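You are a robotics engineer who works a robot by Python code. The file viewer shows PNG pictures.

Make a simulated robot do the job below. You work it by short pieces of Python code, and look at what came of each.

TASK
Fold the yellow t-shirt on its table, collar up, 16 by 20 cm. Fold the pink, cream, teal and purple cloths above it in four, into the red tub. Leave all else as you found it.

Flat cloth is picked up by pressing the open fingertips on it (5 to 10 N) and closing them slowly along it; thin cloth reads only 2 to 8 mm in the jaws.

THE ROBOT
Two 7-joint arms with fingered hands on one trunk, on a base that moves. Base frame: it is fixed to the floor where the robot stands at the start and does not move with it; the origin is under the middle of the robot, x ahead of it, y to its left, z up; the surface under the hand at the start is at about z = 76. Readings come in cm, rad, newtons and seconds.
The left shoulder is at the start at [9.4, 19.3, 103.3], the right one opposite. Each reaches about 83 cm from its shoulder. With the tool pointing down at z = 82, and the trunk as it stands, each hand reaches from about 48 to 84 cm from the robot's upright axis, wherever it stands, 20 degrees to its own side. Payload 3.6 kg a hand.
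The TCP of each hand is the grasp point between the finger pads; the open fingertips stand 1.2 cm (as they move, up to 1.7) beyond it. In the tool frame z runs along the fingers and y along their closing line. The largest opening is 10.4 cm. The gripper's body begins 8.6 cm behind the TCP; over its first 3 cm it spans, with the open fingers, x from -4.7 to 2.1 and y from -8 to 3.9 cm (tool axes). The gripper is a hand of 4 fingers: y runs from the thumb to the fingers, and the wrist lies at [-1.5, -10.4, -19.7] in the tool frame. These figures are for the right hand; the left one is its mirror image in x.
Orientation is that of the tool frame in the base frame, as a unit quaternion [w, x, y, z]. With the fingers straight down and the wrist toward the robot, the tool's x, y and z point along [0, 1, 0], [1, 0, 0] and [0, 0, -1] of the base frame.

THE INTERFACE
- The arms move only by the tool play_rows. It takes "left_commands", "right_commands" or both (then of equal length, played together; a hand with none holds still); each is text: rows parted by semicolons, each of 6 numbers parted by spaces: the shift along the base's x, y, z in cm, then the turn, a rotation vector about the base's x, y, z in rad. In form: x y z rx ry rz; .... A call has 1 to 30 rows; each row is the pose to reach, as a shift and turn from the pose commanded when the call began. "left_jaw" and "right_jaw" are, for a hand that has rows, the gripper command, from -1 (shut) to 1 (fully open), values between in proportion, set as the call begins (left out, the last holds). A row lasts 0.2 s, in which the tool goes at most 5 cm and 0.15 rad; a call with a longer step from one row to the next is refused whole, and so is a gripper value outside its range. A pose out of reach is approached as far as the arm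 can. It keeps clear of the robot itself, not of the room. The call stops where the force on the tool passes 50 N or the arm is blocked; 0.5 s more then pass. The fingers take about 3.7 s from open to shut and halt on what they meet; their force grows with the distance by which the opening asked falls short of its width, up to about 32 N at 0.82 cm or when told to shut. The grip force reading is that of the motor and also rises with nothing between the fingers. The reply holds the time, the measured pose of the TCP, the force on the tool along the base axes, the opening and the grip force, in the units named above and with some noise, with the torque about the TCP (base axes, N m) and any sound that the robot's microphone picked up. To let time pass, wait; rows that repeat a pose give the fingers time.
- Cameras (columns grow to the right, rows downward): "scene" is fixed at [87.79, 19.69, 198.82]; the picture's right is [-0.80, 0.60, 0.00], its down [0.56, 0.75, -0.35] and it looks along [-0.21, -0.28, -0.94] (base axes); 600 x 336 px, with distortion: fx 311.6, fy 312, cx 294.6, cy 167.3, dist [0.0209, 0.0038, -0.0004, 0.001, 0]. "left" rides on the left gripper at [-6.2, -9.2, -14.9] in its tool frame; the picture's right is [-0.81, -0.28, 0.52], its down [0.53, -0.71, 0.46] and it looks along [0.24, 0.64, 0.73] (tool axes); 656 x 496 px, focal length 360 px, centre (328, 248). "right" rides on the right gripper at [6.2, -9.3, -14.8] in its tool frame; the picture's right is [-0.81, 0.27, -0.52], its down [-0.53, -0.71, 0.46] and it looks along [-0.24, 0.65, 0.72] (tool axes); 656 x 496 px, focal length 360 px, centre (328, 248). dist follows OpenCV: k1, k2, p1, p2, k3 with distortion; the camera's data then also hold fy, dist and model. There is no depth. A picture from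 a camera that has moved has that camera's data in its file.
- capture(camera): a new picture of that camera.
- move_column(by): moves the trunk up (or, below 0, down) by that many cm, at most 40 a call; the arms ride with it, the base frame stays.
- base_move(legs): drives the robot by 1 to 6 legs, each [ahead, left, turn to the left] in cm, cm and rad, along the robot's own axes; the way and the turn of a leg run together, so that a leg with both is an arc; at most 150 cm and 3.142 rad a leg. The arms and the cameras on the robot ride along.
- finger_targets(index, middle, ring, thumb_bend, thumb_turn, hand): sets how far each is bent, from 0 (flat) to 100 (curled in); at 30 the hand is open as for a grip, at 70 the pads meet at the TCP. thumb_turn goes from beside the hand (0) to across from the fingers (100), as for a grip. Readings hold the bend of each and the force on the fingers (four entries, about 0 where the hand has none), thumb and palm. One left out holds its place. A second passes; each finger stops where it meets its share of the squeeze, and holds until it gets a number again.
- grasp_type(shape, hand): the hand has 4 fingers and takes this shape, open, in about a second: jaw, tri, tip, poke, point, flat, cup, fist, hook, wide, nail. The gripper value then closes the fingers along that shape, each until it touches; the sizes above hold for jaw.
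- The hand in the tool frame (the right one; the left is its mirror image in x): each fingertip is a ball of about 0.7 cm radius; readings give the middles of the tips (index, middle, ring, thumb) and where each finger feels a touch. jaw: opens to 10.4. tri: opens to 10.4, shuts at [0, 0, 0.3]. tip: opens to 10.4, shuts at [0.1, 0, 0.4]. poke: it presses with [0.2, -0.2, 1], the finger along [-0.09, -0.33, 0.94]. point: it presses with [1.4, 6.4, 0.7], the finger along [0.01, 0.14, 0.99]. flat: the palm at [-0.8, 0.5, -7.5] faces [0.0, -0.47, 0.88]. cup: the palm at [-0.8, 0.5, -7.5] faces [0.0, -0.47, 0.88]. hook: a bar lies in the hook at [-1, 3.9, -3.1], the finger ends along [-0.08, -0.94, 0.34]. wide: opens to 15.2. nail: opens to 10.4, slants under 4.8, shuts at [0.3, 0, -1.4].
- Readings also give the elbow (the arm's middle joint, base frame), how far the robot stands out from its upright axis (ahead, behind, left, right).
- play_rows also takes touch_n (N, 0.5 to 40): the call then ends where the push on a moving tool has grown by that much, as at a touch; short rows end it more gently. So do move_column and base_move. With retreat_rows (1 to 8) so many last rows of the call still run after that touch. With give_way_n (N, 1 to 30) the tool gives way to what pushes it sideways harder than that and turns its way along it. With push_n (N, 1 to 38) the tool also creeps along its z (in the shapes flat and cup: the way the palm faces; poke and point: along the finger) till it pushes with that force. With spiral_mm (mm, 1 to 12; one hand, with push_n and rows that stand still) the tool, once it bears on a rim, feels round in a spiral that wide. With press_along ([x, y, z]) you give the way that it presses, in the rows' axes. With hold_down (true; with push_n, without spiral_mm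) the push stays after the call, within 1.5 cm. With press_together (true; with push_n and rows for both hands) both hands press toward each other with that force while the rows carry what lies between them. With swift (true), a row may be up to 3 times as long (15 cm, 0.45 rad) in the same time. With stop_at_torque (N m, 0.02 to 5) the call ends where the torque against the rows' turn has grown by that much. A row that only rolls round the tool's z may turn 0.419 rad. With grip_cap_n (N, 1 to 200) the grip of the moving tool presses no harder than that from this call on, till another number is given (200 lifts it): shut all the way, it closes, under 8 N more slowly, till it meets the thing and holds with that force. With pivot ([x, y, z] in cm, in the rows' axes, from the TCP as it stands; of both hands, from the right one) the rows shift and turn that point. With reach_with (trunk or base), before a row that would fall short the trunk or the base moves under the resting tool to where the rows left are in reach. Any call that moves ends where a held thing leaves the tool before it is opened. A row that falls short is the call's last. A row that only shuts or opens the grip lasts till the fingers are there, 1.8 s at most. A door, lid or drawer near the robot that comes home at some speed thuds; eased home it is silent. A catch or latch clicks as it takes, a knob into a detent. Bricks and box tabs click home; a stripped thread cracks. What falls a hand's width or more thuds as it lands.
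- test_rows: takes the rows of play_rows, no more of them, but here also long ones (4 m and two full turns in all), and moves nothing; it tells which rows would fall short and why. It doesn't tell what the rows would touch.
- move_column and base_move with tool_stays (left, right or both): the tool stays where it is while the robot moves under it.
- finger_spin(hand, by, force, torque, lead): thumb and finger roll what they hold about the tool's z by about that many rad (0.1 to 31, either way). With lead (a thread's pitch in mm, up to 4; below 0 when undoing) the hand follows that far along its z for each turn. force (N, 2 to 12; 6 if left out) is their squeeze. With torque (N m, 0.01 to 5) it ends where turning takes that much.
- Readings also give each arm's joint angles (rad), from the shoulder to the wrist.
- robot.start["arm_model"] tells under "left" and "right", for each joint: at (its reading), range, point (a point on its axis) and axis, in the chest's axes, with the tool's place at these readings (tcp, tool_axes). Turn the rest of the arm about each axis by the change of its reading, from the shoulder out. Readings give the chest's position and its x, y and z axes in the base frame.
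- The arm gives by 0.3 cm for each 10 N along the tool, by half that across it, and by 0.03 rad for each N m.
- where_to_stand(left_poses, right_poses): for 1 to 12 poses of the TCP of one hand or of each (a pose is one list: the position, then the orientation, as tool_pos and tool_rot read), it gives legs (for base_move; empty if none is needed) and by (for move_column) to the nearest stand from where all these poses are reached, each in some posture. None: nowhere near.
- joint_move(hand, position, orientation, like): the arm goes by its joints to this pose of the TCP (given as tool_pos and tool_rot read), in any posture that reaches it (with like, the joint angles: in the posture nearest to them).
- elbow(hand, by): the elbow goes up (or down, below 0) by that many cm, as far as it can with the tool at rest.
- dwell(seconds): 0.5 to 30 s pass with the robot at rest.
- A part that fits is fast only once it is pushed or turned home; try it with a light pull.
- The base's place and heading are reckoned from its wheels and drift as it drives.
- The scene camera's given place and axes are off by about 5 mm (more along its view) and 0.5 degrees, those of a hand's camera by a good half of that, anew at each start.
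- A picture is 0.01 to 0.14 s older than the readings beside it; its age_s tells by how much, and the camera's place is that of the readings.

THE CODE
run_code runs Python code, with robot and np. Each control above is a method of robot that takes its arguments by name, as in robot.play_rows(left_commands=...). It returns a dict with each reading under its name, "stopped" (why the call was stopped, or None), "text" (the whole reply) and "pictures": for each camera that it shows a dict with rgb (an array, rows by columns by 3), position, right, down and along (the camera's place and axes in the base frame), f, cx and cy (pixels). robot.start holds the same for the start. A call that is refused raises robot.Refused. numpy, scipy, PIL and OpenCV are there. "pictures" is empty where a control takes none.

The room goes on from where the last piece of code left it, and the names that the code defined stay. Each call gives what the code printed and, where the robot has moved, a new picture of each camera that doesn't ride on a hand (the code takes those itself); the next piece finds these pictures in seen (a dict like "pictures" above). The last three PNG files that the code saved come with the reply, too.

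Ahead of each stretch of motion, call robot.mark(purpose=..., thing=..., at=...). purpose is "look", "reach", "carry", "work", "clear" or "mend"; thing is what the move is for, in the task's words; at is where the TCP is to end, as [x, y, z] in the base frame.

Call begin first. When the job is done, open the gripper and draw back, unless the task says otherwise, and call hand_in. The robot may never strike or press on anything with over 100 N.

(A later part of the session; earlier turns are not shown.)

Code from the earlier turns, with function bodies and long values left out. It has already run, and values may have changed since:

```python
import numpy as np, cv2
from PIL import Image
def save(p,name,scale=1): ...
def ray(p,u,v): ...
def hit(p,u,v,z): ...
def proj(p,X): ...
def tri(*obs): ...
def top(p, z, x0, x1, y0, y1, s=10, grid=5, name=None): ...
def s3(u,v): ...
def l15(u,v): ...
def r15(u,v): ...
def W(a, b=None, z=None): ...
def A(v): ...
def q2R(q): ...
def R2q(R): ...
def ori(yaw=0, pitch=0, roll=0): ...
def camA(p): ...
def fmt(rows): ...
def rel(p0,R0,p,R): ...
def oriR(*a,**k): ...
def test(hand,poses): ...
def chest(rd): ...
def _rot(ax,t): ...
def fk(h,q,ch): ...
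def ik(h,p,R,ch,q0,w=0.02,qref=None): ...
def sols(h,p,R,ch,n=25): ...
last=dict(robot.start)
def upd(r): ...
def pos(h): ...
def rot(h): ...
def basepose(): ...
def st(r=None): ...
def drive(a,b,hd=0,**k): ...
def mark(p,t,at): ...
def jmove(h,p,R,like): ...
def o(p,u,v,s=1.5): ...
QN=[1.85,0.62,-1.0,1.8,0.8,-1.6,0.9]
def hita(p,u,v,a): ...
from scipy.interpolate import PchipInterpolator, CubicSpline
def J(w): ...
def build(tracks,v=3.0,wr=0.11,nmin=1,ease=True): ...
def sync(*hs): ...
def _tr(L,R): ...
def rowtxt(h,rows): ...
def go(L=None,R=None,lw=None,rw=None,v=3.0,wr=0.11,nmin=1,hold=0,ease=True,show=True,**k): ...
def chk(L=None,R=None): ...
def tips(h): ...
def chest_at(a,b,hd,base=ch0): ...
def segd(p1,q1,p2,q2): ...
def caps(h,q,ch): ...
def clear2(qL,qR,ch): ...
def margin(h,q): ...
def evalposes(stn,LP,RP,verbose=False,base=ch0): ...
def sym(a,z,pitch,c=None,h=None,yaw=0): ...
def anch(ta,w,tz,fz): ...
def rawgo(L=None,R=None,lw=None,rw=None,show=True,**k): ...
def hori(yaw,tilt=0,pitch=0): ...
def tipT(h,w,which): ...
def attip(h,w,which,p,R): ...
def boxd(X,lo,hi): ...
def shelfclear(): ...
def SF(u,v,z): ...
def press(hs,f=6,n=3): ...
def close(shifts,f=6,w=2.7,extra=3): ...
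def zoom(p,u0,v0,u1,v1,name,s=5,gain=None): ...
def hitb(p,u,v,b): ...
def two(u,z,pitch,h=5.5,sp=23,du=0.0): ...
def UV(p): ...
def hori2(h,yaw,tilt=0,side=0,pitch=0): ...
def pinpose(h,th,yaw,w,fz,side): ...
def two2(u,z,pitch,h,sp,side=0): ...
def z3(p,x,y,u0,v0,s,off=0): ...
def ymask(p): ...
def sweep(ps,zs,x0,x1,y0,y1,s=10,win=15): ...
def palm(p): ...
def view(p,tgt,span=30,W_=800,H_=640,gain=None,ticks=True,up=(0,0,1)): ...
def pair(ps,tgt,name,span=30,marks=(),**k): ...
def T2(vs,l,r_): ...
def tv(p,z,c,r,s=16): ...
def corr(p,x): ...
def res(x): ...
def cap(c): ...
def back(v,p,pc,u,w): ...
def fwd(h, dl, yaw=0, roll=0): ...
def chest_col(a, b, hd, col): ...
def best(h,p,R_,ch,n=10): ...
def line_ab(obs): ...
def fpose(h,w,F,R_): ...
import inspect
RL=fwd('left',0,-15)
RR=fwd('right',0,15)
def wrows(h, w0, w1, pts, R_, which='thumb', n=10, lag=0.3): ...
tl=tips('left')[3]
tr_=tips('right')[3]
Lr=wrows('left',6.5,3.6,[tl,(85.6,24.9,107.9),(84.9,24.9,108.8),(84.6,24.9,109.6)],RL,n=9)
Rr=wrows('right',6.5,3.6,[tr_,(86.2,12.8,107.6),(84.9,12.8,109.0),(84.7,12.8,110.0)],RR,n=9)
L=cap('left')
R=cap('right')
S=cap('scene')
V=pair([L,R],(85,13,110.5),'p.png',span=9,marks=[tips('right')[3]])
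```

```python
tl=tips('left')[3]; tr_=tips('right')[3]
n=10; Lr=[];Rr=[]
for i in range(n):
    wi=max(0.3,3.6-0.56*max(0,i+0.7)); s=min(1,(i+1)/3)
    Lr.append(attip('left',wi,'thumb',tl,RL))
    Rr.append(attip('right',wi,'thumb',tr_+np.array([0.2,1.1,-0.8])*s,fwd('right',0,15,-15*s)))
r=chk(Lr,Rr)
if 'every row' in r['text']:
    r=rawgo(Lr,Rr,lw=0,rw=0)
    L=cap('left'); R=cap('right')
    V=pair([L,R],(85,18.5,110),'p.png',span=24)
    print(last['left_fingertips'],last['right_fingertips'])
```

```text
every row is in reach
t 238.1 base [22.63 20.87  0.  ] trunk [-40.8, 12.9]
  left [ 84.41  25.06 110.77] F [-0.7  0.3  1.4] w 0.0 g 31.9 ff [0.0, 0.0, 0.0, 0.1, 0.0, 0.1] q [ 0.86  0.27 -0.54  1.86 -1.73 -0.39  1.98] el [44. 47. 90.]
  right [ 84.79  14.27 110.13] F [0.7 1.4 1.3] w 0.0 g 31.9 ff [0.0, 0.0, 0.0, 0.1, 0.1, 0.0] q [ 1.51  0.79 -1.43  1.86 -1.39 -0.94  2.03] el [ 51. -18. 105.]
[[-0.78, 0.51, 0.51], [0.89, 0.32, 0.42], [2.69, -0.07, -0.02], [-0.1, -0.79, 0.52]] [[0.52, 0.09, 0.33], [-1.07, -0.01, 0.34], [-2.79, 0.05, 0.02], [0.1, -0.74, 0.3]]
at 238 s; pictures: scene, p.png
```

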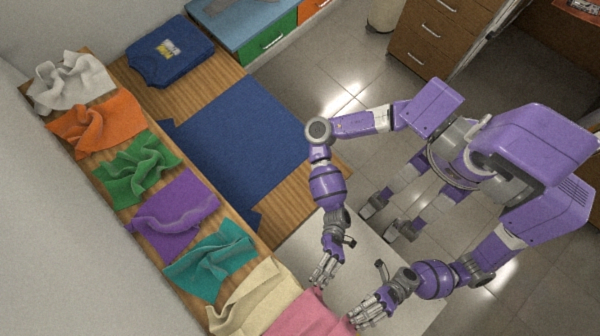

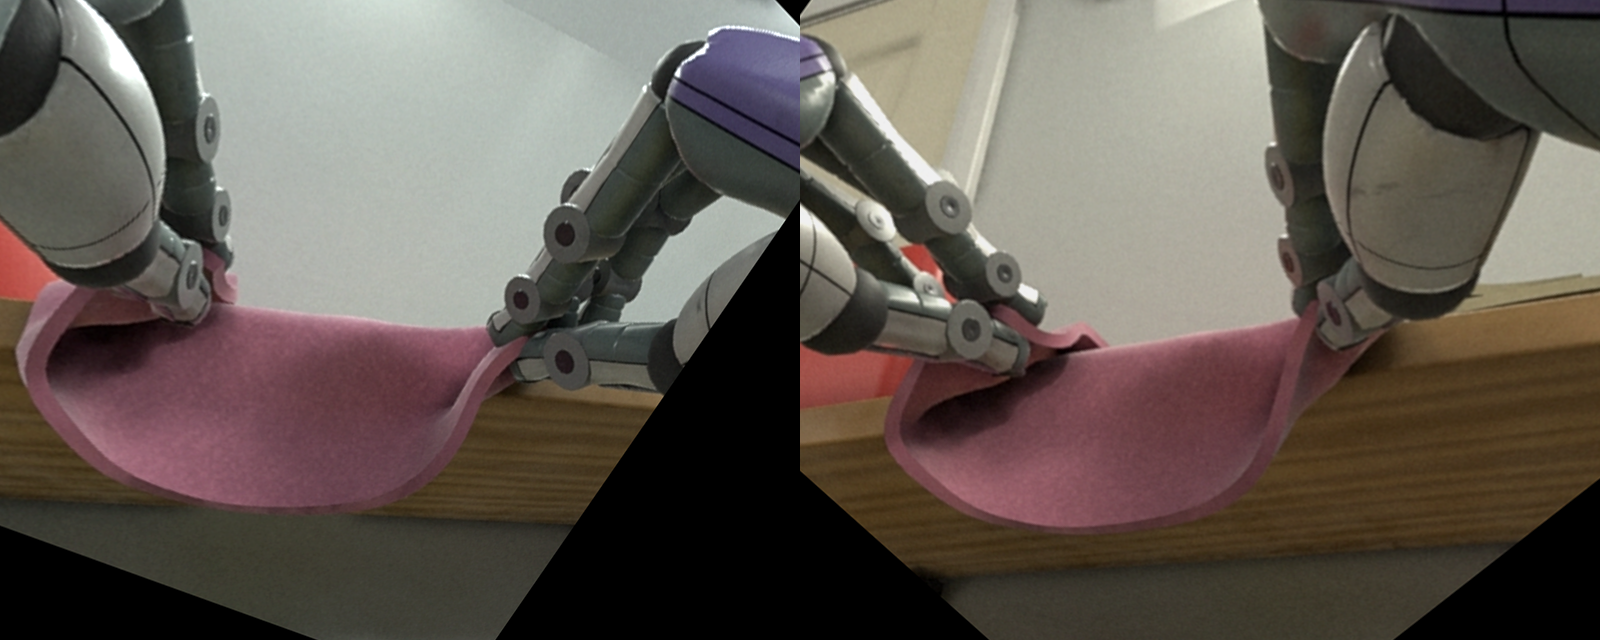

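```python
Lw=[((83.0,27.5,115),fwd('left',5,-12,30)),((80,30.5,118),fwd('left',10,-8,60))]
Rw=[((83.0,13.5,115),fwd('right',5,12,-5)),((80,11.3,118),fwd('right',10,8,0))]
r=chk(Lw,Rw)
if 'every row' in r['text']:
    mark('carry','pink cloth',(65,21,118))
    r=go(Lw,Rw,v=2.0)
    L=cap('left'); R=cap('right')
    V=pair([L,R],(85,20.5,113),'p.png',span=36)
    print(last['left_fingertips'],last['right_fingertips'])
```

```text
every row is in reach
t 241.0 base [22.63 20.87  0.  ] trunk [-40.8, 12.9]
  left [ 80.02  30.43 118.1 ] F [-0.4 -0.6  1. ] w 0.0 g 32.3 ff [0.0, 0.0, 0.0, 0.0, 0.1, 0.0] q [ 1.15  0.18 -0.72  2.21 -0.88 -1.55  1.74] el [51. 44. 94.]
  right [ 80.12  11.36 117.92] F [0.6 1.4 0.8] w 0.0 g 31.8 ff [0.1, 0.0, 0.0, 0.0, 0.0, 0.0] q [ 1.59  0.87 -1.29  2.28 -0.73 -1.19  1.62] el [ 50. -20. 108.]
[[-0.69, 0.38, 0.57], [0.82, 0.42, 0.42], [2.69, -0.07, -0.02], [0.08, -0.75, 0.42]] [[0.71, 0.24, 0.46], [-1.13, -0.23, 0.23], [-2.79, 0.05, 0.02], [0.21, -0.56, 0.16]]
at 241 s; pictures: scene, p.png
```

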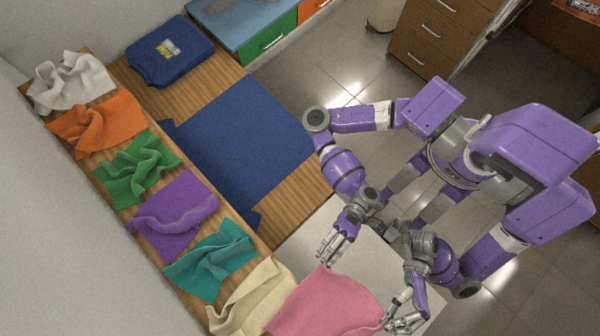

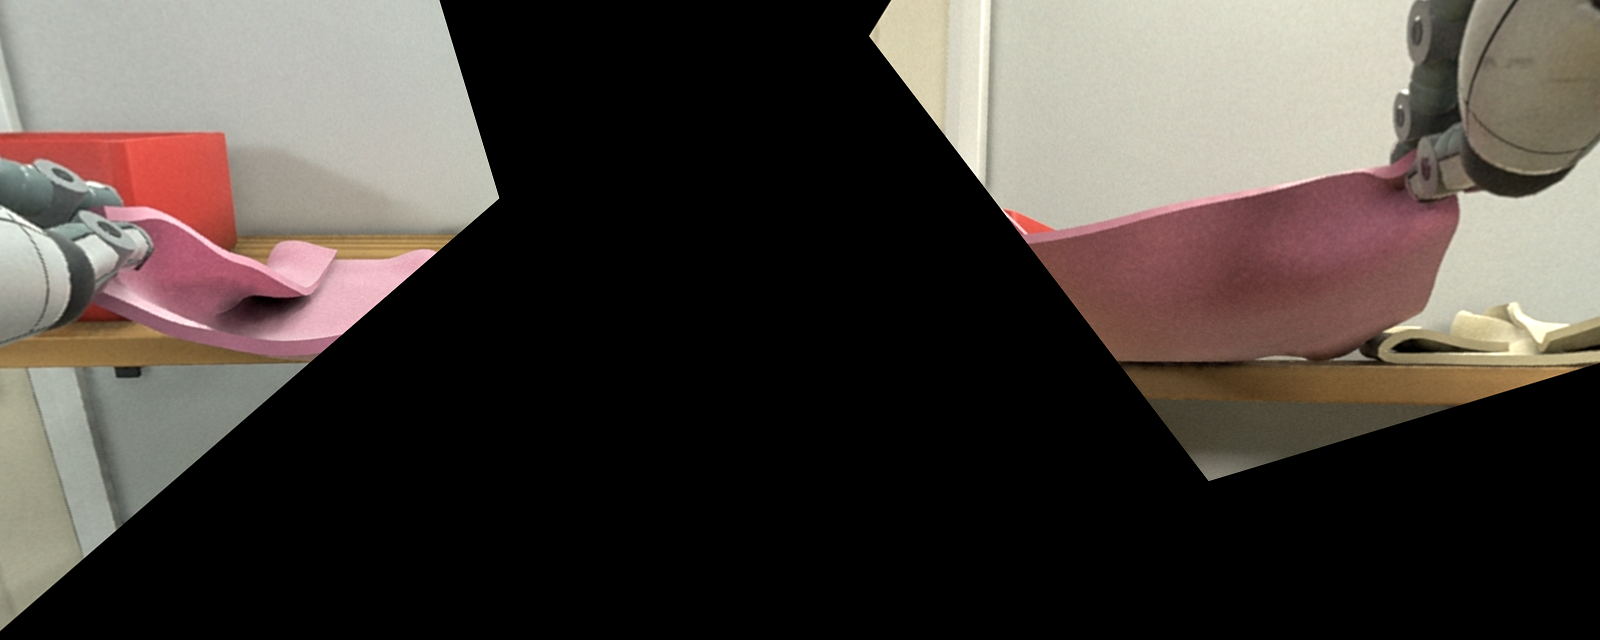

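```python
print([j['range'] for j in robot.start['arm_model']['left']['joints']] if 'joints' in robot.start['arm_model']['left'] else robot.start['arm_model']['left'])
r=drive(7.6,20.87,0); sync(); st(r)
L=cap('left'); R=cap('right'); S=cap('scene')
im=np.hstack([L['rgb'],R['rgb']]); Image.fromarray(im).save('lr.png')
zoom(S,220,180,480,336,'s.png',s=4)
print(last['left_fingertips'],last['right_fingertips'])
```

```text
{'at': [0.34715, 2.44608, 1.28037, 1.38893, 2.02301, -1.79036, 0.67248], 'range': [[-1.15192, 2.96706], [-0.40143, 2.56563], [-2.56563, 2.56563], [0.03491, 2.51327], [-2.86234, 2.86234], [-2.00713, 2.00713], [-3.00197, 3.00197]], 'point': [[2.0, 12.46, 0.0], [2.0, 19.26, 0.0], [-0.45, 25.26, 6.76], [-5.97, 37.11, 24.49], [-6.64, 33.74, 33.52], [-6.4, 21.84, 49.08], [-1.14, 21.84, 47.49]], 'axis': [[0.0, -1.0, 0.0], [0.9404, 0.0, 0.3402], [0.2612, -0.6408, -0.7219], [0.9634, 0.2199, 0.1533], [-0.0122, 0.6076, -0.7942], [-0.1801, -0.7826, -0.5959], [-0.9573, 0.0001, 0.2892]], 'slides': [False, False, False, False, False, False, False], 'tcp': [13.68, 20.33, 39.33], 'tool_axes': [[-0.0001, 1.0, -0.0006], [0.807, 0.0004, 0.5905], [0.5905, -0.0004, -0.807]]}
t 242.8 base [ 8.47 20.66  0.  ] trunk [-40.8, 12.8]
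  left [ 65.08  30.52 118.16] F [-0.7 -0.6  0.6] w 0.0 g 31.8 ff [0.0, 0.0, 0.0, 0.1, 0.0, 0.0] q [ 1.15  0.18 -0.72  2.21 -0.88 -1.55  1.74] el [36. 44. 94.]
  right [ 65.22  11.45 117.97] F [-0.   1.5  1. ] w 0.0 g 32.1 ff [0.0, 0.0, 0.0, 0.0, 0.0, 0.0] q [ 1.59  0.87 -1.29  2.28 -0.74 -1.19  1.62] el [ 36. -20. 108.]
[[-0.69, 0.38, 0.57], [0.82, 0.42, 0.42], [2.69, -0.07, -0.02], [0.08, -0.75, 0.42]] [[0.71, 0.24, 0.46], [-1.13, -0.23, 0.23], [-2.79, 0.05, 0.02], [0.21, -0.56, 0.16]]
at 244 s; pictures: scene, lr.png, s.png
```

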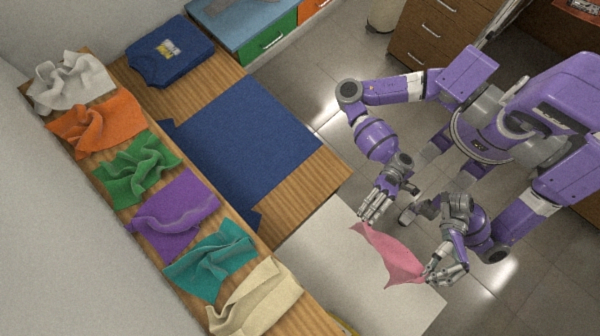

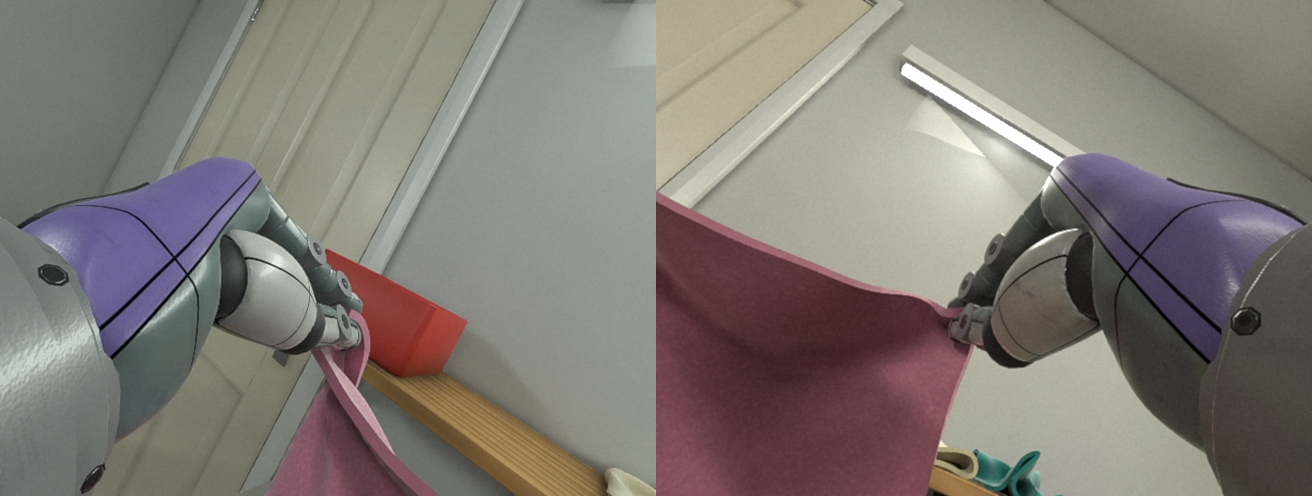

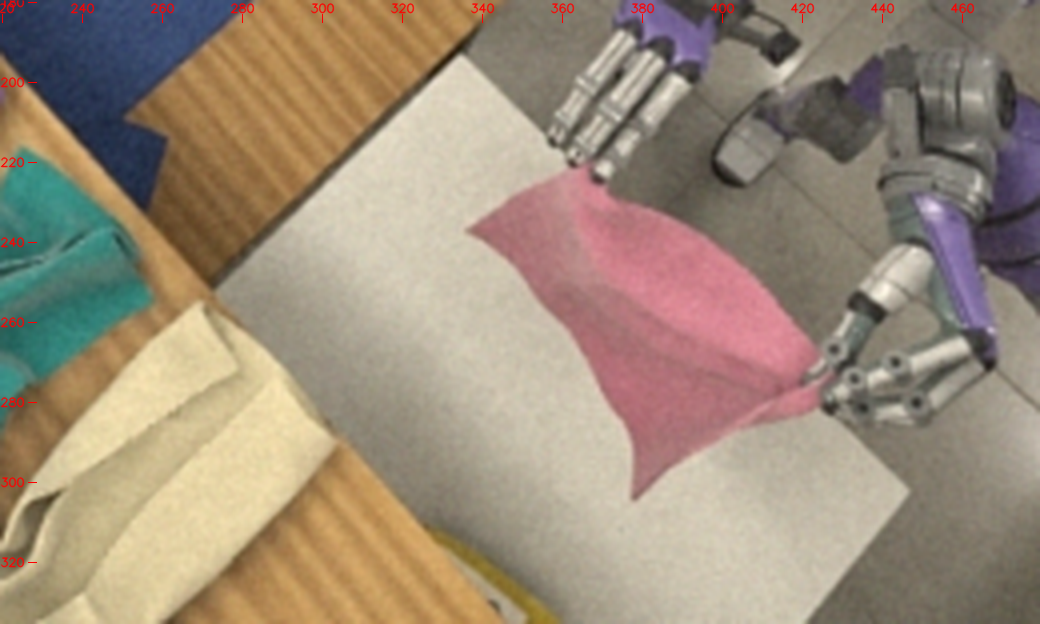

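```python
for uv in [(336,237),(378,304),(360,261),(374,284)]:
    print(uv,[hit(S,*uv,z).round(1) for z in (93,95,97)])
print('top edge',[hit(S,400,241,z).round(1) for z in (113,115)])
print(S['position'])
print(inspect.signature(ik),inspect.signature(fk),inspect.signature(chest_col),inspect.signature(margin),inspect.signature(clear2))
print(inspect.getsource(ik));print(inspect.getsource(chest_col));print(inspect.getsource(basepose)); print(QN)
```

```text
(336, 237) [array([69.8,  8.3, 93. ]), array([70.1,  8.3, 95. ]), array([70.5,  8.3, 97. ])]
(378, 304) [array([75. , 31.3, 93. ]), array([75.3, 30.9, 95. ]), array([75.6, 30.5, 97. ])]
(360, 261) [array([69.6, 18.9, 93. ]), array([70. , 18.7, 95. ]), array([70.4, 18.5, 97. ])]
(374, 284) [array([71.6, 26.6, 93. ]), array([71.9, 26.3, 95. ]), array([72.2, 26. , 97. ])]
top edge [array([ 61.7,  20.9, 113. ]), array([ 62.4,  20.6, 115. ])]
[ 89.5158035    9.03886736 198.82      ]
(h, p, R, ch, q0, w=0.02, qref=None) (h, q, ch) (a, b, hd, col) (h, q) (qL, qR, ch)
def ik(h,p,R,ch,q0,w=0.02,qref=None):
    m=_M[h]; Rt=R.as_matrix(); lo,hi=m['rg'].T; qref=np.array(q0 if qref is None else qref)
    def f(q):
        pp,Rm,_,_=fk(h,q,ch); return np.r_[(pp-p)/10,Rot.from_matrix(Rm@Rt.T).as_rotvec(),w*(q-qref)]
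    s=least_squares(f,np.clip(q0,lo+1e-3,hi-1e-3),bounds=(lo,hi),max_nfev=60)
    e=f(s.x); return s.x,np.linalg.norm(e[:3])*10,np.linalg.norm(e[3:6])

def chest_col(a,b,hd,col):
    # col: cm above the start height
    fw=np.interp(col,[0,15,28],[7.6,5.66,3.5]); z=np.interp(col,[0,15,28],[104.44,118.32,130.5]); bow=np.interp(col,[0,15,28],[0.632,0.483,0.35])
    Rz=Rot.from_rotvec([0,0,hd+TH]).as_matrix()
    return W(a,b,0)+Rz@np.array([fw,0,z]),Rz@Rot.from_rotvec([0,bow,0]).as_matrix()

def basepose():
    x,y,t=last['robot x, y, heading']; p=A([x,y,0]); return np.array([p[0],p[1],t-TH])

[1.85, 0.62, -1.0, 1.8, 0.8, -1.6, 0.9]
at 244 s; pictures: none, as the robot has not moved
```

```python
S=cap('scene'); top(S,95,50,90,-5,45,s=18,name='s.png')
def simik(h,wps,base=None,col=None,q0=None,show=True):
    ch=chest(last) if base is None else chest_col(*base,col)
    q=np.array(last[h+'_joint angles'] if q0 is None else q0,float); out=[]
    for p,R_ in wps:
        q,e,ea=ik(h,W(p),R_,ch,q)
        out.append(q)
        if show: print(h,np.round(p,1),'q',q.round(2),'err',round(e,2),round(ea,3),'m',np.round(margin(h,q),2))
    return out
for dl in (45,60):
  print(dl)
  simik('left',[((64,31,108),fwd('left',30,-10,60)),((62,31,100),fwd('left',dl,-10,60)),((72,31,88),fwd('left',dl,-10,60)),((62,31,80),fwd('left',dl,-10,60))])
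  simik('right',[((64,11,108),fwd('right',30,10,0)),((62,11,100),fwd('right',dl,10,0)),((72,11,88),fwd('right',dl,10,0)),((62,11,80),fwd('right',dl,10,0))])
```

```text
45
left [ 64  31 108] q [ 1.03  0.22 -0.7   2.25 -0.7  -1.68  1.6 ] err 0.0 0.0 m [0.26 4.  ]
left [ 62  31 100] q [ 0.94  0.22 -0.71  2.23 -0.62 -1.79  1.53] err 0.0 0.0 m [0.22 6.  ]
left [72 31 88] q [ 0.95  0.21 -0.72  1.67 -0.62 -1.34  1.84] err 0.0 0.0 m [0.61 2.  ]
left [62 31 80] q [ 0.67  0.3  -0.82  1.82 -0.82 -1.35  2.04] err 0.0 0.0 m [0.66 6.  ]
right [ 64  11 108] q [ 1.56  0.94 -1.36  2.34 -0.45 -1.18  1.56] err 0.0 0.0 m [0.17 4.  ]
right [ 62  11 100] q [ 1.52  0.94 -1.42  2.35 -0.26 -1.21  1.51] err 0.0 0.0 m [0.16 4.  ]
right [72 11 88] q [ 1.41  0.73 -1.46  1.75 -0.55 -0.87  1.76] err 0.0 0.001 m [0.76 4.  ]
right [62 11 80] q [ 1.17  0.78 -1.56  1.86 -0.86 -1.04  1.91] err 0.0 0.0 m [0.66 4.  ]
60
left [ 64  31 108] q [ 1.03  0.22 -0.7   2.25 -0.7  -1.68  1.6 ] err 0.0 0.0 m [0.26 4.  ]
left [ 62  31 100] q [ 1.06  0.12 -0.63  2.15 -0.49 -2.01  1.3 ] err 0.0 0.0 m [0. 6.]
left [72 31 88] q [ 1.03  0.12 -0.62  1.63 -0.46 -1.51  1.55] err 0.0 0.0 m [0.49 6.  ]
left [62 31 80] q [ 0.72  0.22 -0.72  1.84 -0.61 -1.5   1.71] err 0.0 0.0 m [0.51 6.  ]
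right [ 64  11 108] q [ 1.56  0.94 -1.36  2.34 -0.45 -1.18  1.56] err 0.0 0.0 m [0.17 4.  ]
right [ 62  11 100] q [ 1.68  0.92 -1.38  2.32  0.22 -1.26  1.35] err 0.0 0.001 m [0.19 4.  ]
right [72 11 88] q [ 1.53  0.73 -1.44  1.77 -0.02 -0.87  1.42] err 0.0 0.0 m [0.74 4.  ]
right [62 11 80] q [ 1.26  0.8  -1.5   1.95 -0.38 -0.99  1.61] err 0.0 0.0 m [0.57 4.  ]
at 247 s; pictures: s.png
```

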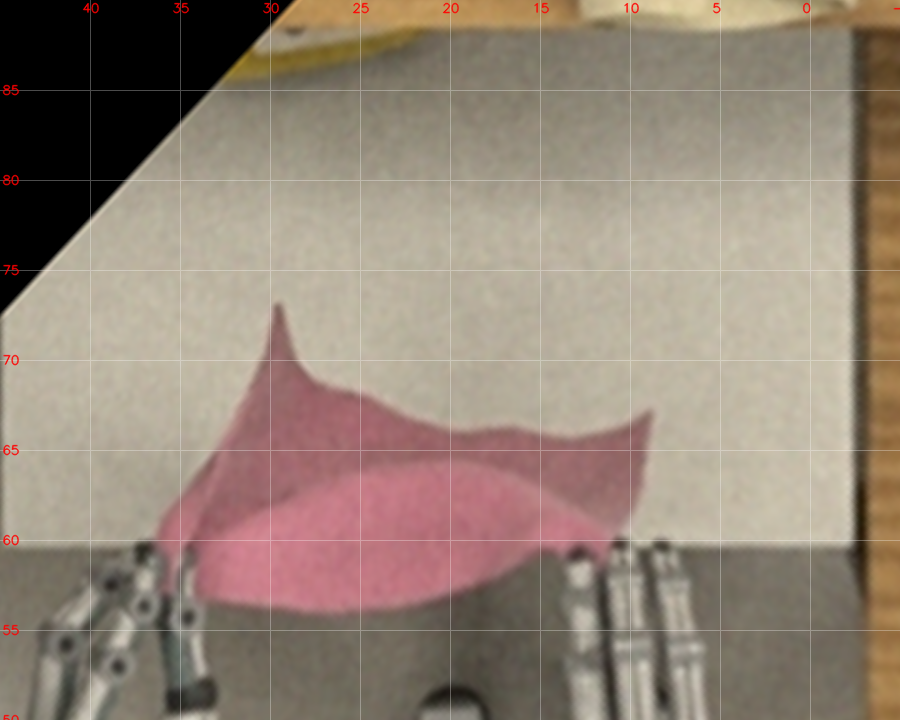

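```python
S=cap('scene'); top(S,95,50,90,-5,45,s=18,name='s.png')
L=cap('left'); R=cap('right')
im=np.hstack([L['rgb'],R['rgb']]); Image.fromarray(im).save('lr.png')
```

```text
at 248 s; pictures: s.png, lr.png
```

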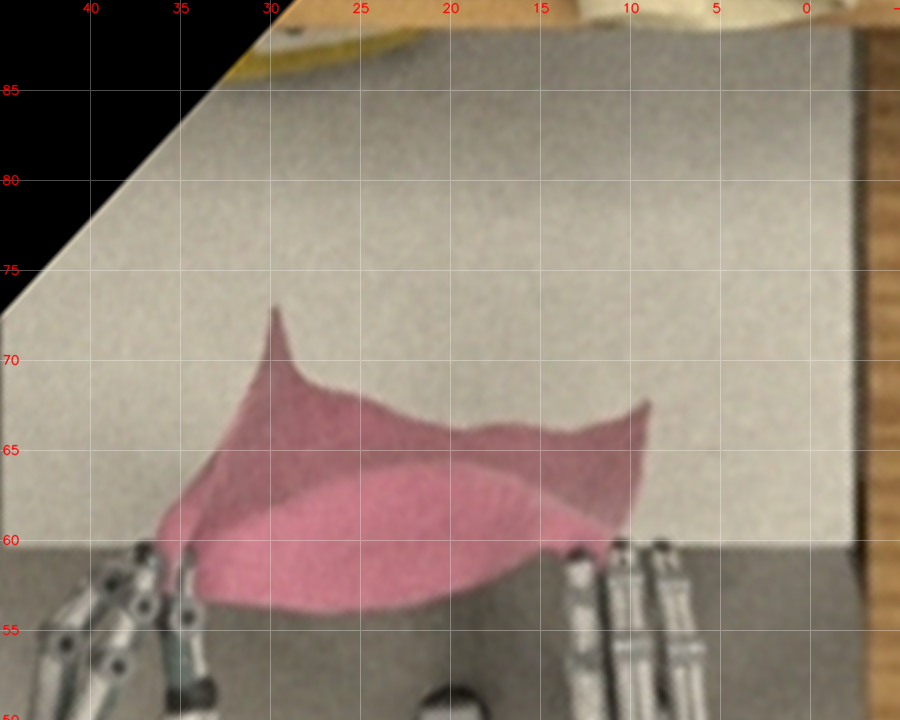

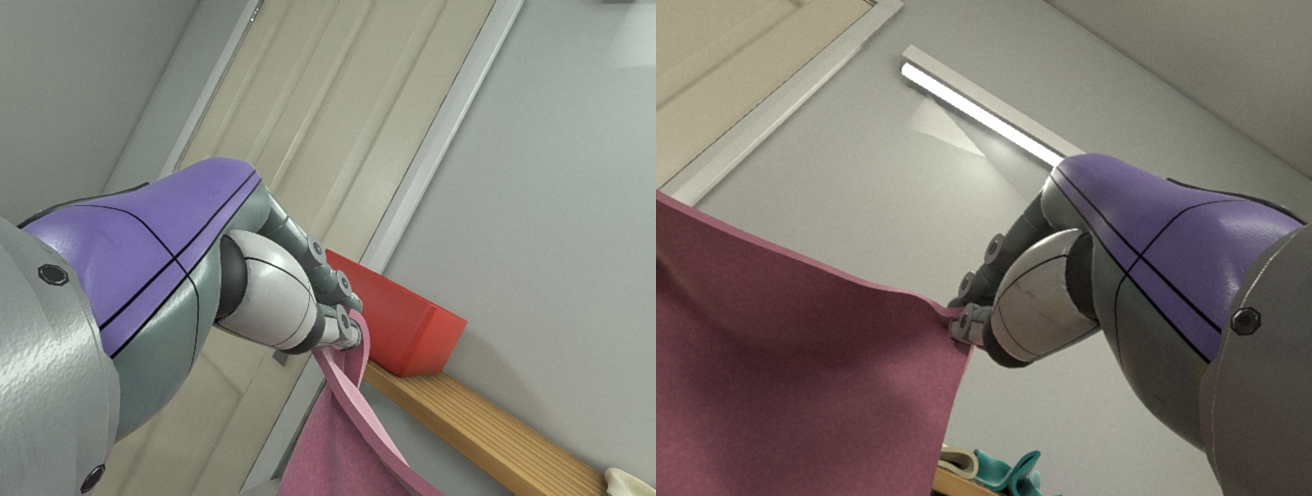

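```python
RL=fwd('left',42,-12,62); RR=fwd('right',45,12,0)
Lw=[((63.5,32.5,108),fwd('left',28,-10,60)),((63.5,33,101),RL),((67,31.3,97),RL),((72.5,29.5,92.5),RL),((77.5,29,87.5),RL)]
Rw=[((63.5,13.2,108),fwd('right',30,10,0)),((63.5,13.5,101),RR),((67,11.8,97),RR),((72.5,10,92.5),RR),((77.5,9.5,87.5),RR)]
r=chk(Lw,Rw)
if 'every row' in r['text']:
    mark('work','pink cloth',(77.5,19,87.5))
    r=go(Lw,Rw,v=2.0)
    S=cap('scene'); top(S,76.4,50,90,-5,45,s=18,name='s.png')
    L=cap('left'); R=cap('right')
    im=np.hstack([L['rgb'],R['rgb']]); Image.fromarray(im).save('lr.png')
    print(last['left_fingertips'],last['right_fingertips'])
```

```text
every row is in reach
t 252.2 base [ 8.43 20.66  0.  ] trunk [-40.8, 12.8]
  left [77.51 29.01 87.49] F [-0.3 -0.7  0.6] w 0.0 g 32.1 ff [0.1, 0.1, 0.0, 0.0, 0.0, 0.1] q [ 1.09  0.13 -0.75  1.39 -0.63 -1.21  1.98] el [35. 42. 93.]
  right [77.53  9.48 87.49] F [0.1 0.9 0.5] w 0.0 g 32.2 ff [0.0, 0.0, 0.0, 0.0, 0.1, 0.0] q [ 1.4   0.66 -1.35  1.5  -0.58 -0.63  1.77] el [ 37. -15. 102.]
[[-0.67, 0.31, 0.35], [0.82, 0.42, 0.42], [2.69, -0.07, -0.02], [0.12, -0.85, 0.5]] [[0.71, 0.47, 0.54], [-1.05, -0.7, 0.03], [-2.79, 0.05, 0.02], [0.31, -0.41, 0.21]]
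at 253 s; pictures: scene, s.png, lr.png
```

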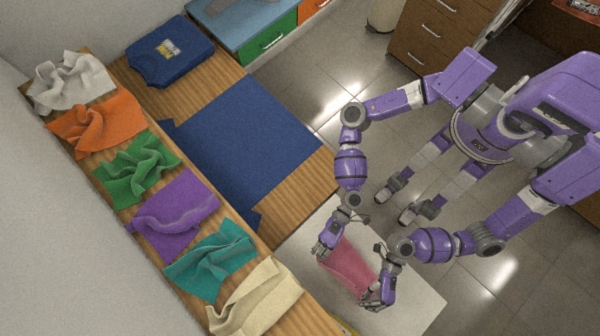

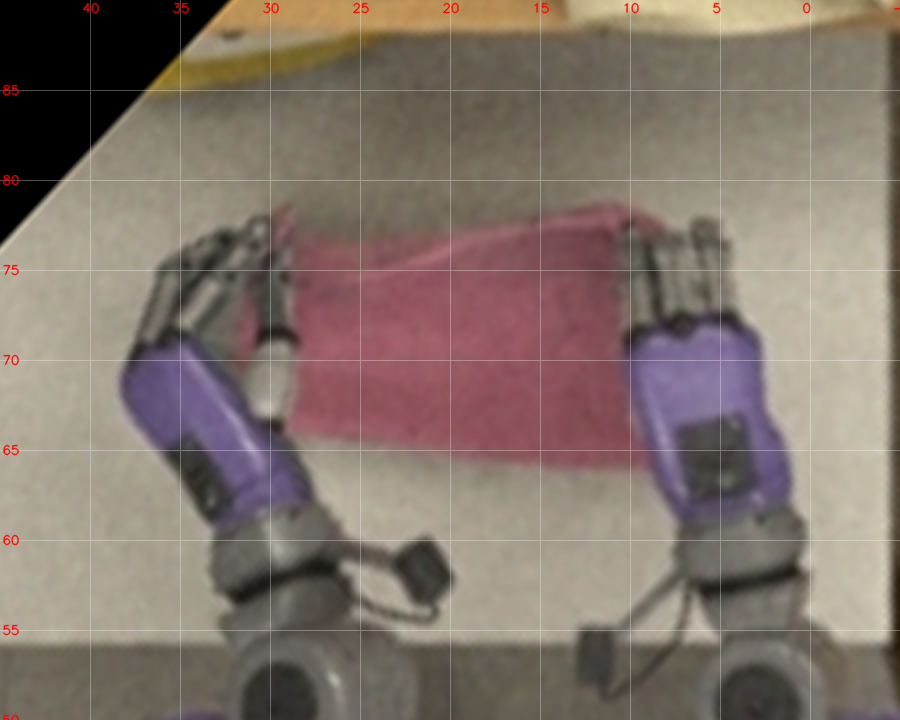

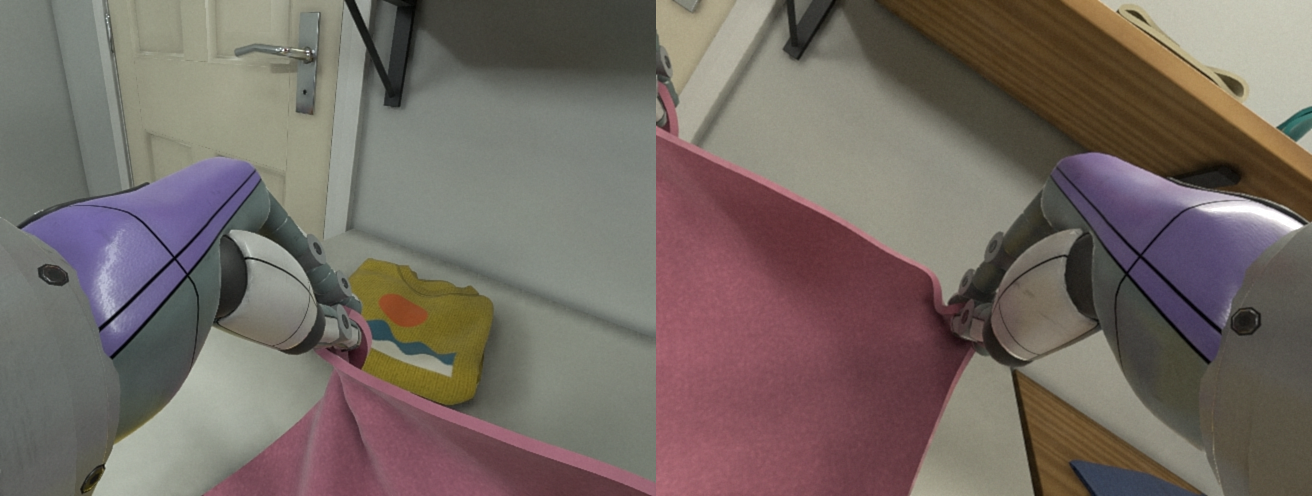

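```python
RL=fwd('left',52,-10,65); RR=fwd('right',55,12,0)
Lw=[((74,29.1,86.3),fwd('left',46,-11,63)),((70.3,29.2,83.3),RL),((68.3,29.3,79.6),RL)]
Rw=[((73,9.4,86.3),fwd('right',49,12,0)),((68.2,9.3,83),RR),((65.7,9.3,78.7),RR)]
r=chk(Lw,Rw)
if 'every row' in r['text']:
    mark('work','pink cloth',(67,19,79))
    r=go(Lw,Rw,v=2.0)
    S=cap('scene'); top(S,77,50,90,-5,45,s=18,name='s.png')
    L=cap('left'); R=cap('right')
    im=np.hstack([L['rgb'],R['rgb']]); Image.fromarray(im).save('lr.png')
    print(last['left_fingertips'],last['right_fingertips'])
```

```text
every row is in reach
t 255.8 base [ 8.43 20.66  0.  ] trunk [-40.8, 12.8]
  left [68.29 29.31 79.55] F [-0.2 -0.7  1.1] w 0.0 g 32.4 ff [0.1, 0.1, 0.1, 0.0, 0.0, 0.0] q [ 0.88  0.17 -0.79  1.57 -0.63 -1.4   1.98] el [29. 43. 90.]
  right [65.75  9.3  78.63] F [-0.1  0.4  0.3] w 0.0 g 31.9 ff [0.0, 0.1, 0.1, 0.0, 0.1, 0.0] q [ 1.24  0.79 -1.47  1.77 -0.56 -0.81  1.75] el [ 32. -18. 100.]
[[-0.67, 0.31, 0.35], [0.82, 0.42, 0.42], [2.7, -0.15, 0.0], [0.12, -0.85, 0.5]] [[0.71, 0.52, 0.54], [-1.01, -0.96, -0.22], [-2.79, 0.05, 0.02], [0.19, -0.2, 0.12]]
at 256 s; pictures: scene, s.png, lr.png
```

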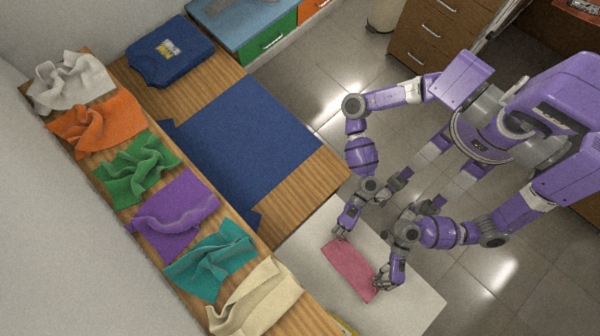

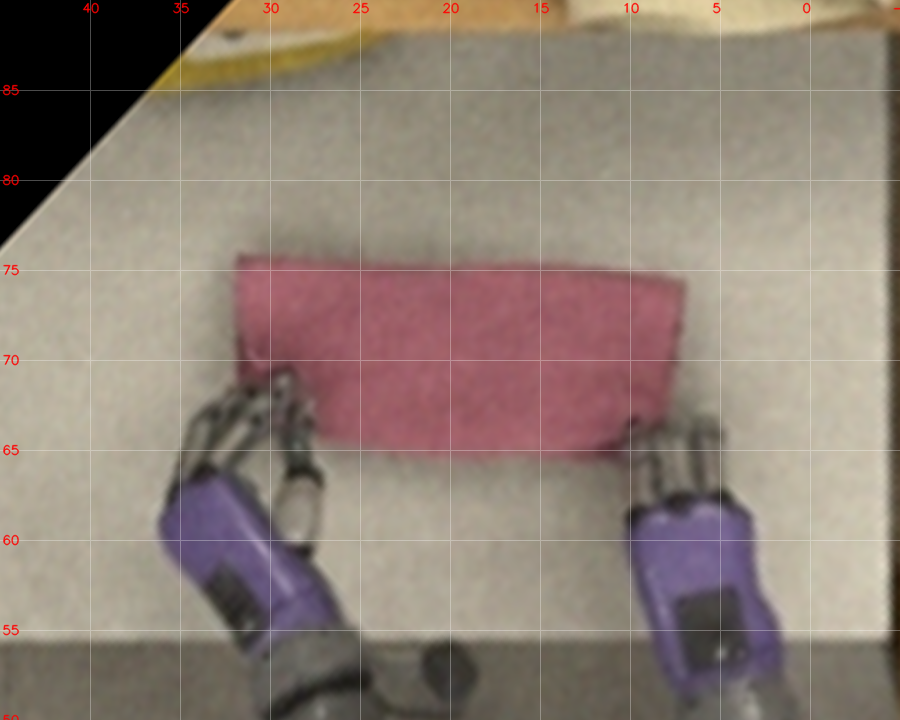

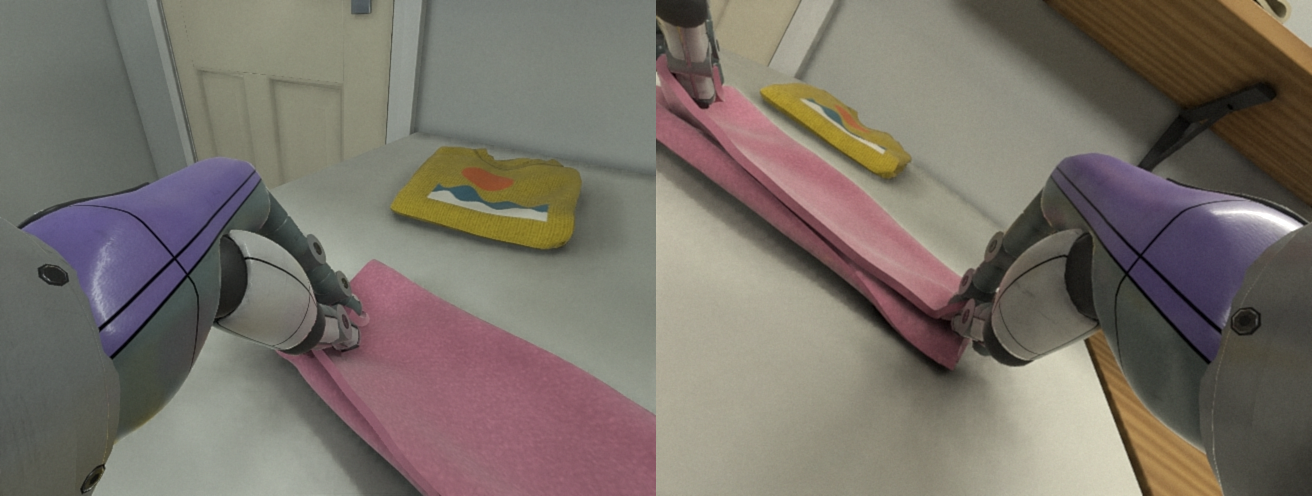

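```python
v=view(R,(65,17,77),span=26,W_=1400,H_=700); Image.fromarray(v['rgb']).save('a.png')
v2=view(L,(66,26,77),span=20,W_=1200,H_=700); Image.fromarray(v2['rgb']).save('b.png')
print(R['position'],L['position'])
```

```text
[48.4889015  11.88733741 85.84214363] [58.38218782 19.91379545 92.49453947]
at 256 s; pictures: a.png, b.png
```

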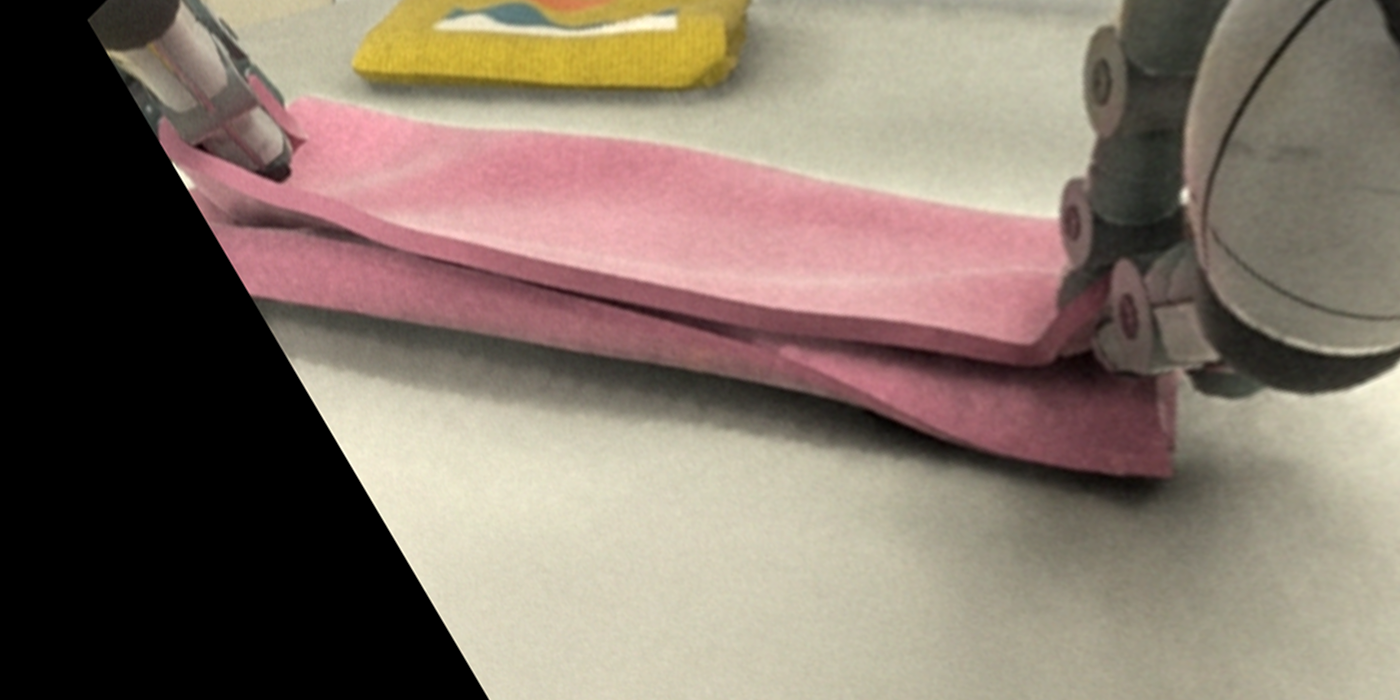

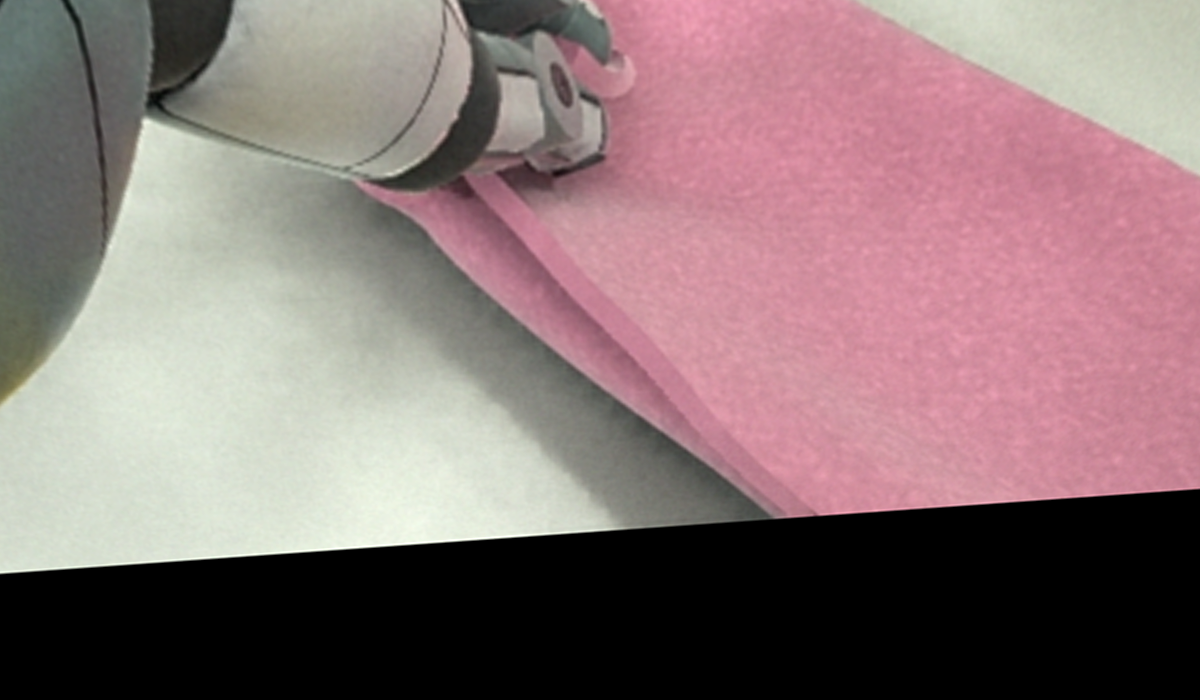

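```python
RL=fwd('left',40,-12,62); RR=fwd('right',45,12,0)
Lw=[((68.5,29.5,88),fwd('left',46,-11,63)),((64.5,30.3,101),RL)]
Rw=[((67.5,10,88),fwd('right',50,12,0)),((64.5,10.8,100.5),RR)]
r=chk(Lw,Rw)
if 'every row' in r['text']:
    mark('mend','pink cloth',(47,20,101))
    r=go(Lw,Rw,v=2.5,show=False)
    r=drive(-8.5,20.66,0); sync(); st(r)
    S=cap('scene'); top(S,78,35,75,-5,45,s=18,name='s.png')
    L=cap('left'); R=cap('right')
    im=np.hstack([L['rgb'],R['rgb']]); Image.fromarray(im).save('lr.png')
    print(last['left_fingertips'],last['right_fingertips'])
```

```text
every row is in reach
t 260.7 base [-8.27 21.24  0.  ] trunk [-40.8, 12.9]
  left [ 47.84  30.28 100.96] F [-0.2 -0.7  0.5] w 0.0 g 32.1 ff [0.0, 0.1, 0.0, 0.1, 0.0, 0.0] q [ 0.99  0.24 -0.74  2.17 -0.59 -1.71  1.65] el [15. 46. 92.]
  right [ 47.76  10.76 100.47] F [ 0.1  0.8 -0.1] w 0.0 g 32.4 ff [0.0, 0.0, 0.0, 0.1, 0.0, 0.0] q [ 1.54  0.95 -1.38  2.27 -0.22 -1.08  1.48] el [ 17. -22. 108.]
[[-0.67, 0.31, 0.35], [0.82, 0.42, 0.42], [2.7, -0.15, 0.0], [0.12, -0.85, 0.5]] [[0.74, 0.39, 0.56], [-1.01, -0.96, -0.22], [-2.79, 0.05, 0.02], [0.19, -0.2, 0.12]]
at 262 s; pictures: scene, s.png, lr.png
```

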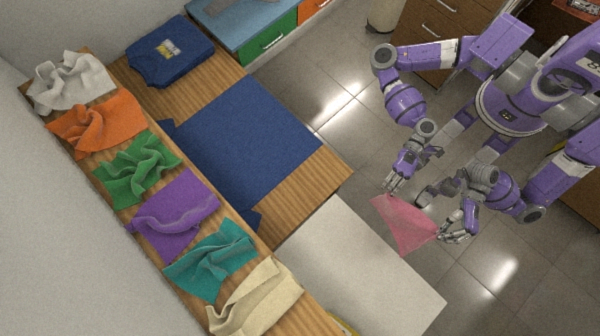

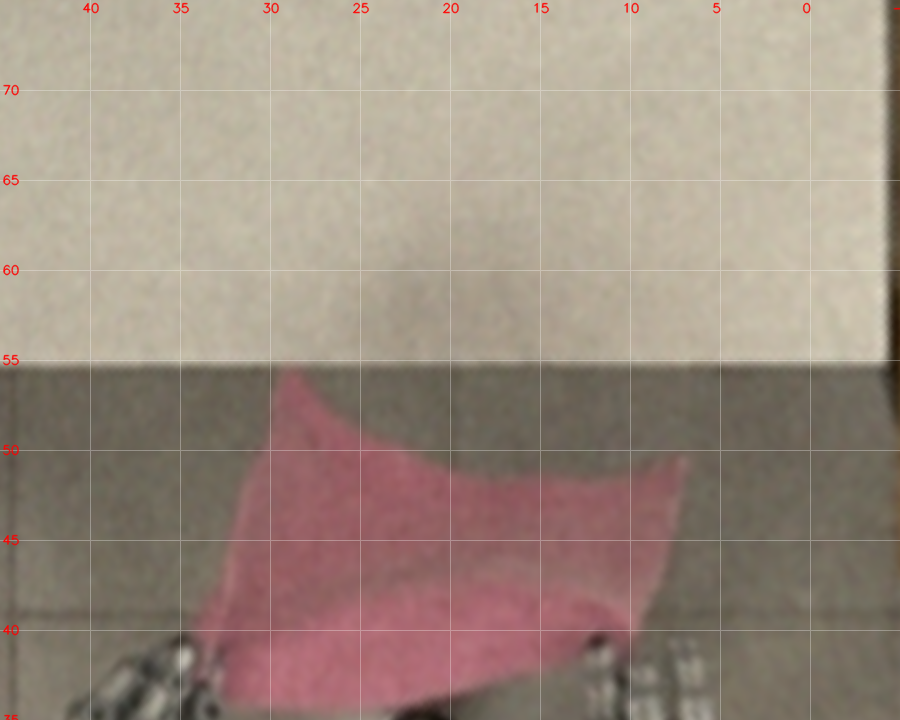

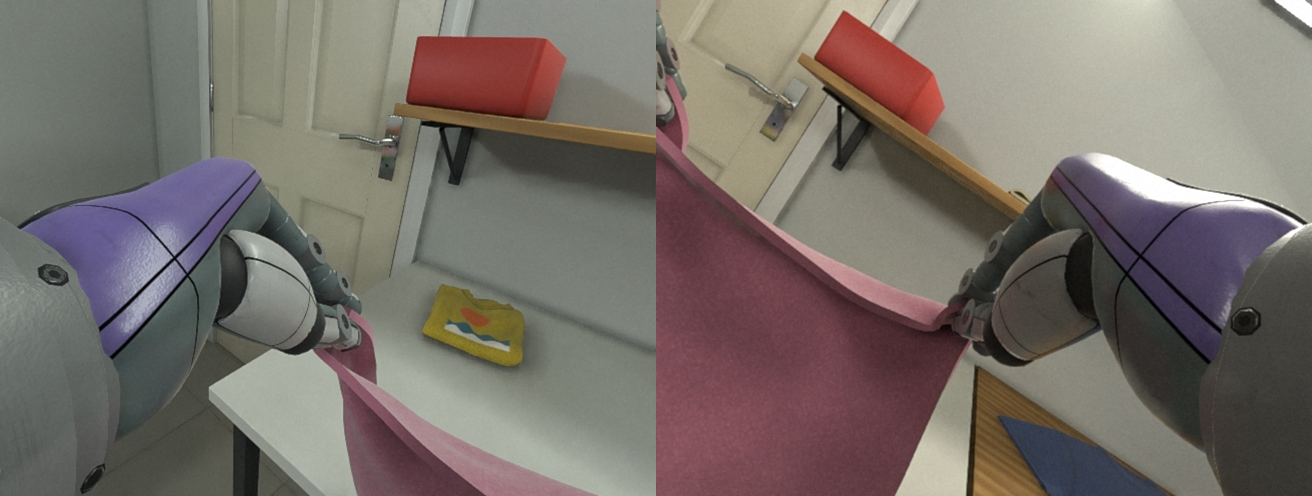

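```python
RL=fwd('left',45,-12,62); RR=fwd('right',48,12,0)
Lw=[((46,30.6,95),RL),((47,30.6,89),RL),((53,30.3,87),RL),((62,29.7,87),RL),((69.5,29.3,87.3),RL)]
Rw=[((46,11,94.5),RR),((47,11,88.5),RR),((53,10.6,86.5),RR),((62,10,86.5),RR),((69.5,9.6,86.8),RR)]
r=chk(Lw,Rw)
if 'every row' in r['text']:
    mark('work','pink cloth',(69.5,19.5,87))
    r=go(Lw,Rw,v=2.2)
    S=cap('scene'); top(S,76.4,45,85,-5,45,s=18,name='s.png')
    L=cap('left'); R=cap('right')
    im=np.hstack([L['rgb'],R['rgb']]); Image.fromarray(im).save('lr.png')
    print(last['left_fingertips'],last['right_fingertips'])
```

```text
every row is in reach
t 269.0 base [-8.31 21.24  0.  ] trunk [-40.8, 12.9]
  left [69.49 29.31 87.28] F [-0.2 -0.3  0.6] w 0.0 g 32.0 ff [0.0, 0.1, 0.0, 0.1, 0.0, 0.1] q [ 1.37 -0.01 -0.73  0.82 -0.58 -0.96  2.04] el [24. 38. 99.]
  right [69.53  9.58 86.79] F [-0.3  0.8 -0.1] w 0.0 g 31.7 ff [0.1, 0.1, 0.0, 0.0, 0.0, 0.1] q [ 1.52  0.41 -1.34  0.96 -0.57 -0.33  1.82] el [ 24.  -8. 103.]
[[-0.67, 0.31, 0.35], [0.82, 0.42, 0.42], [2.7, -0.15, 0.0], [0.12, -0.85, 0.5]] [[0.74, 0.39, 0.56], [-1.01, -0.96, -0.22], [-2.79, 0.05, 0.02], [0.19, -0.2, 0.12]]
at 269 s; pictures: scene, s.png, lr.png
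```

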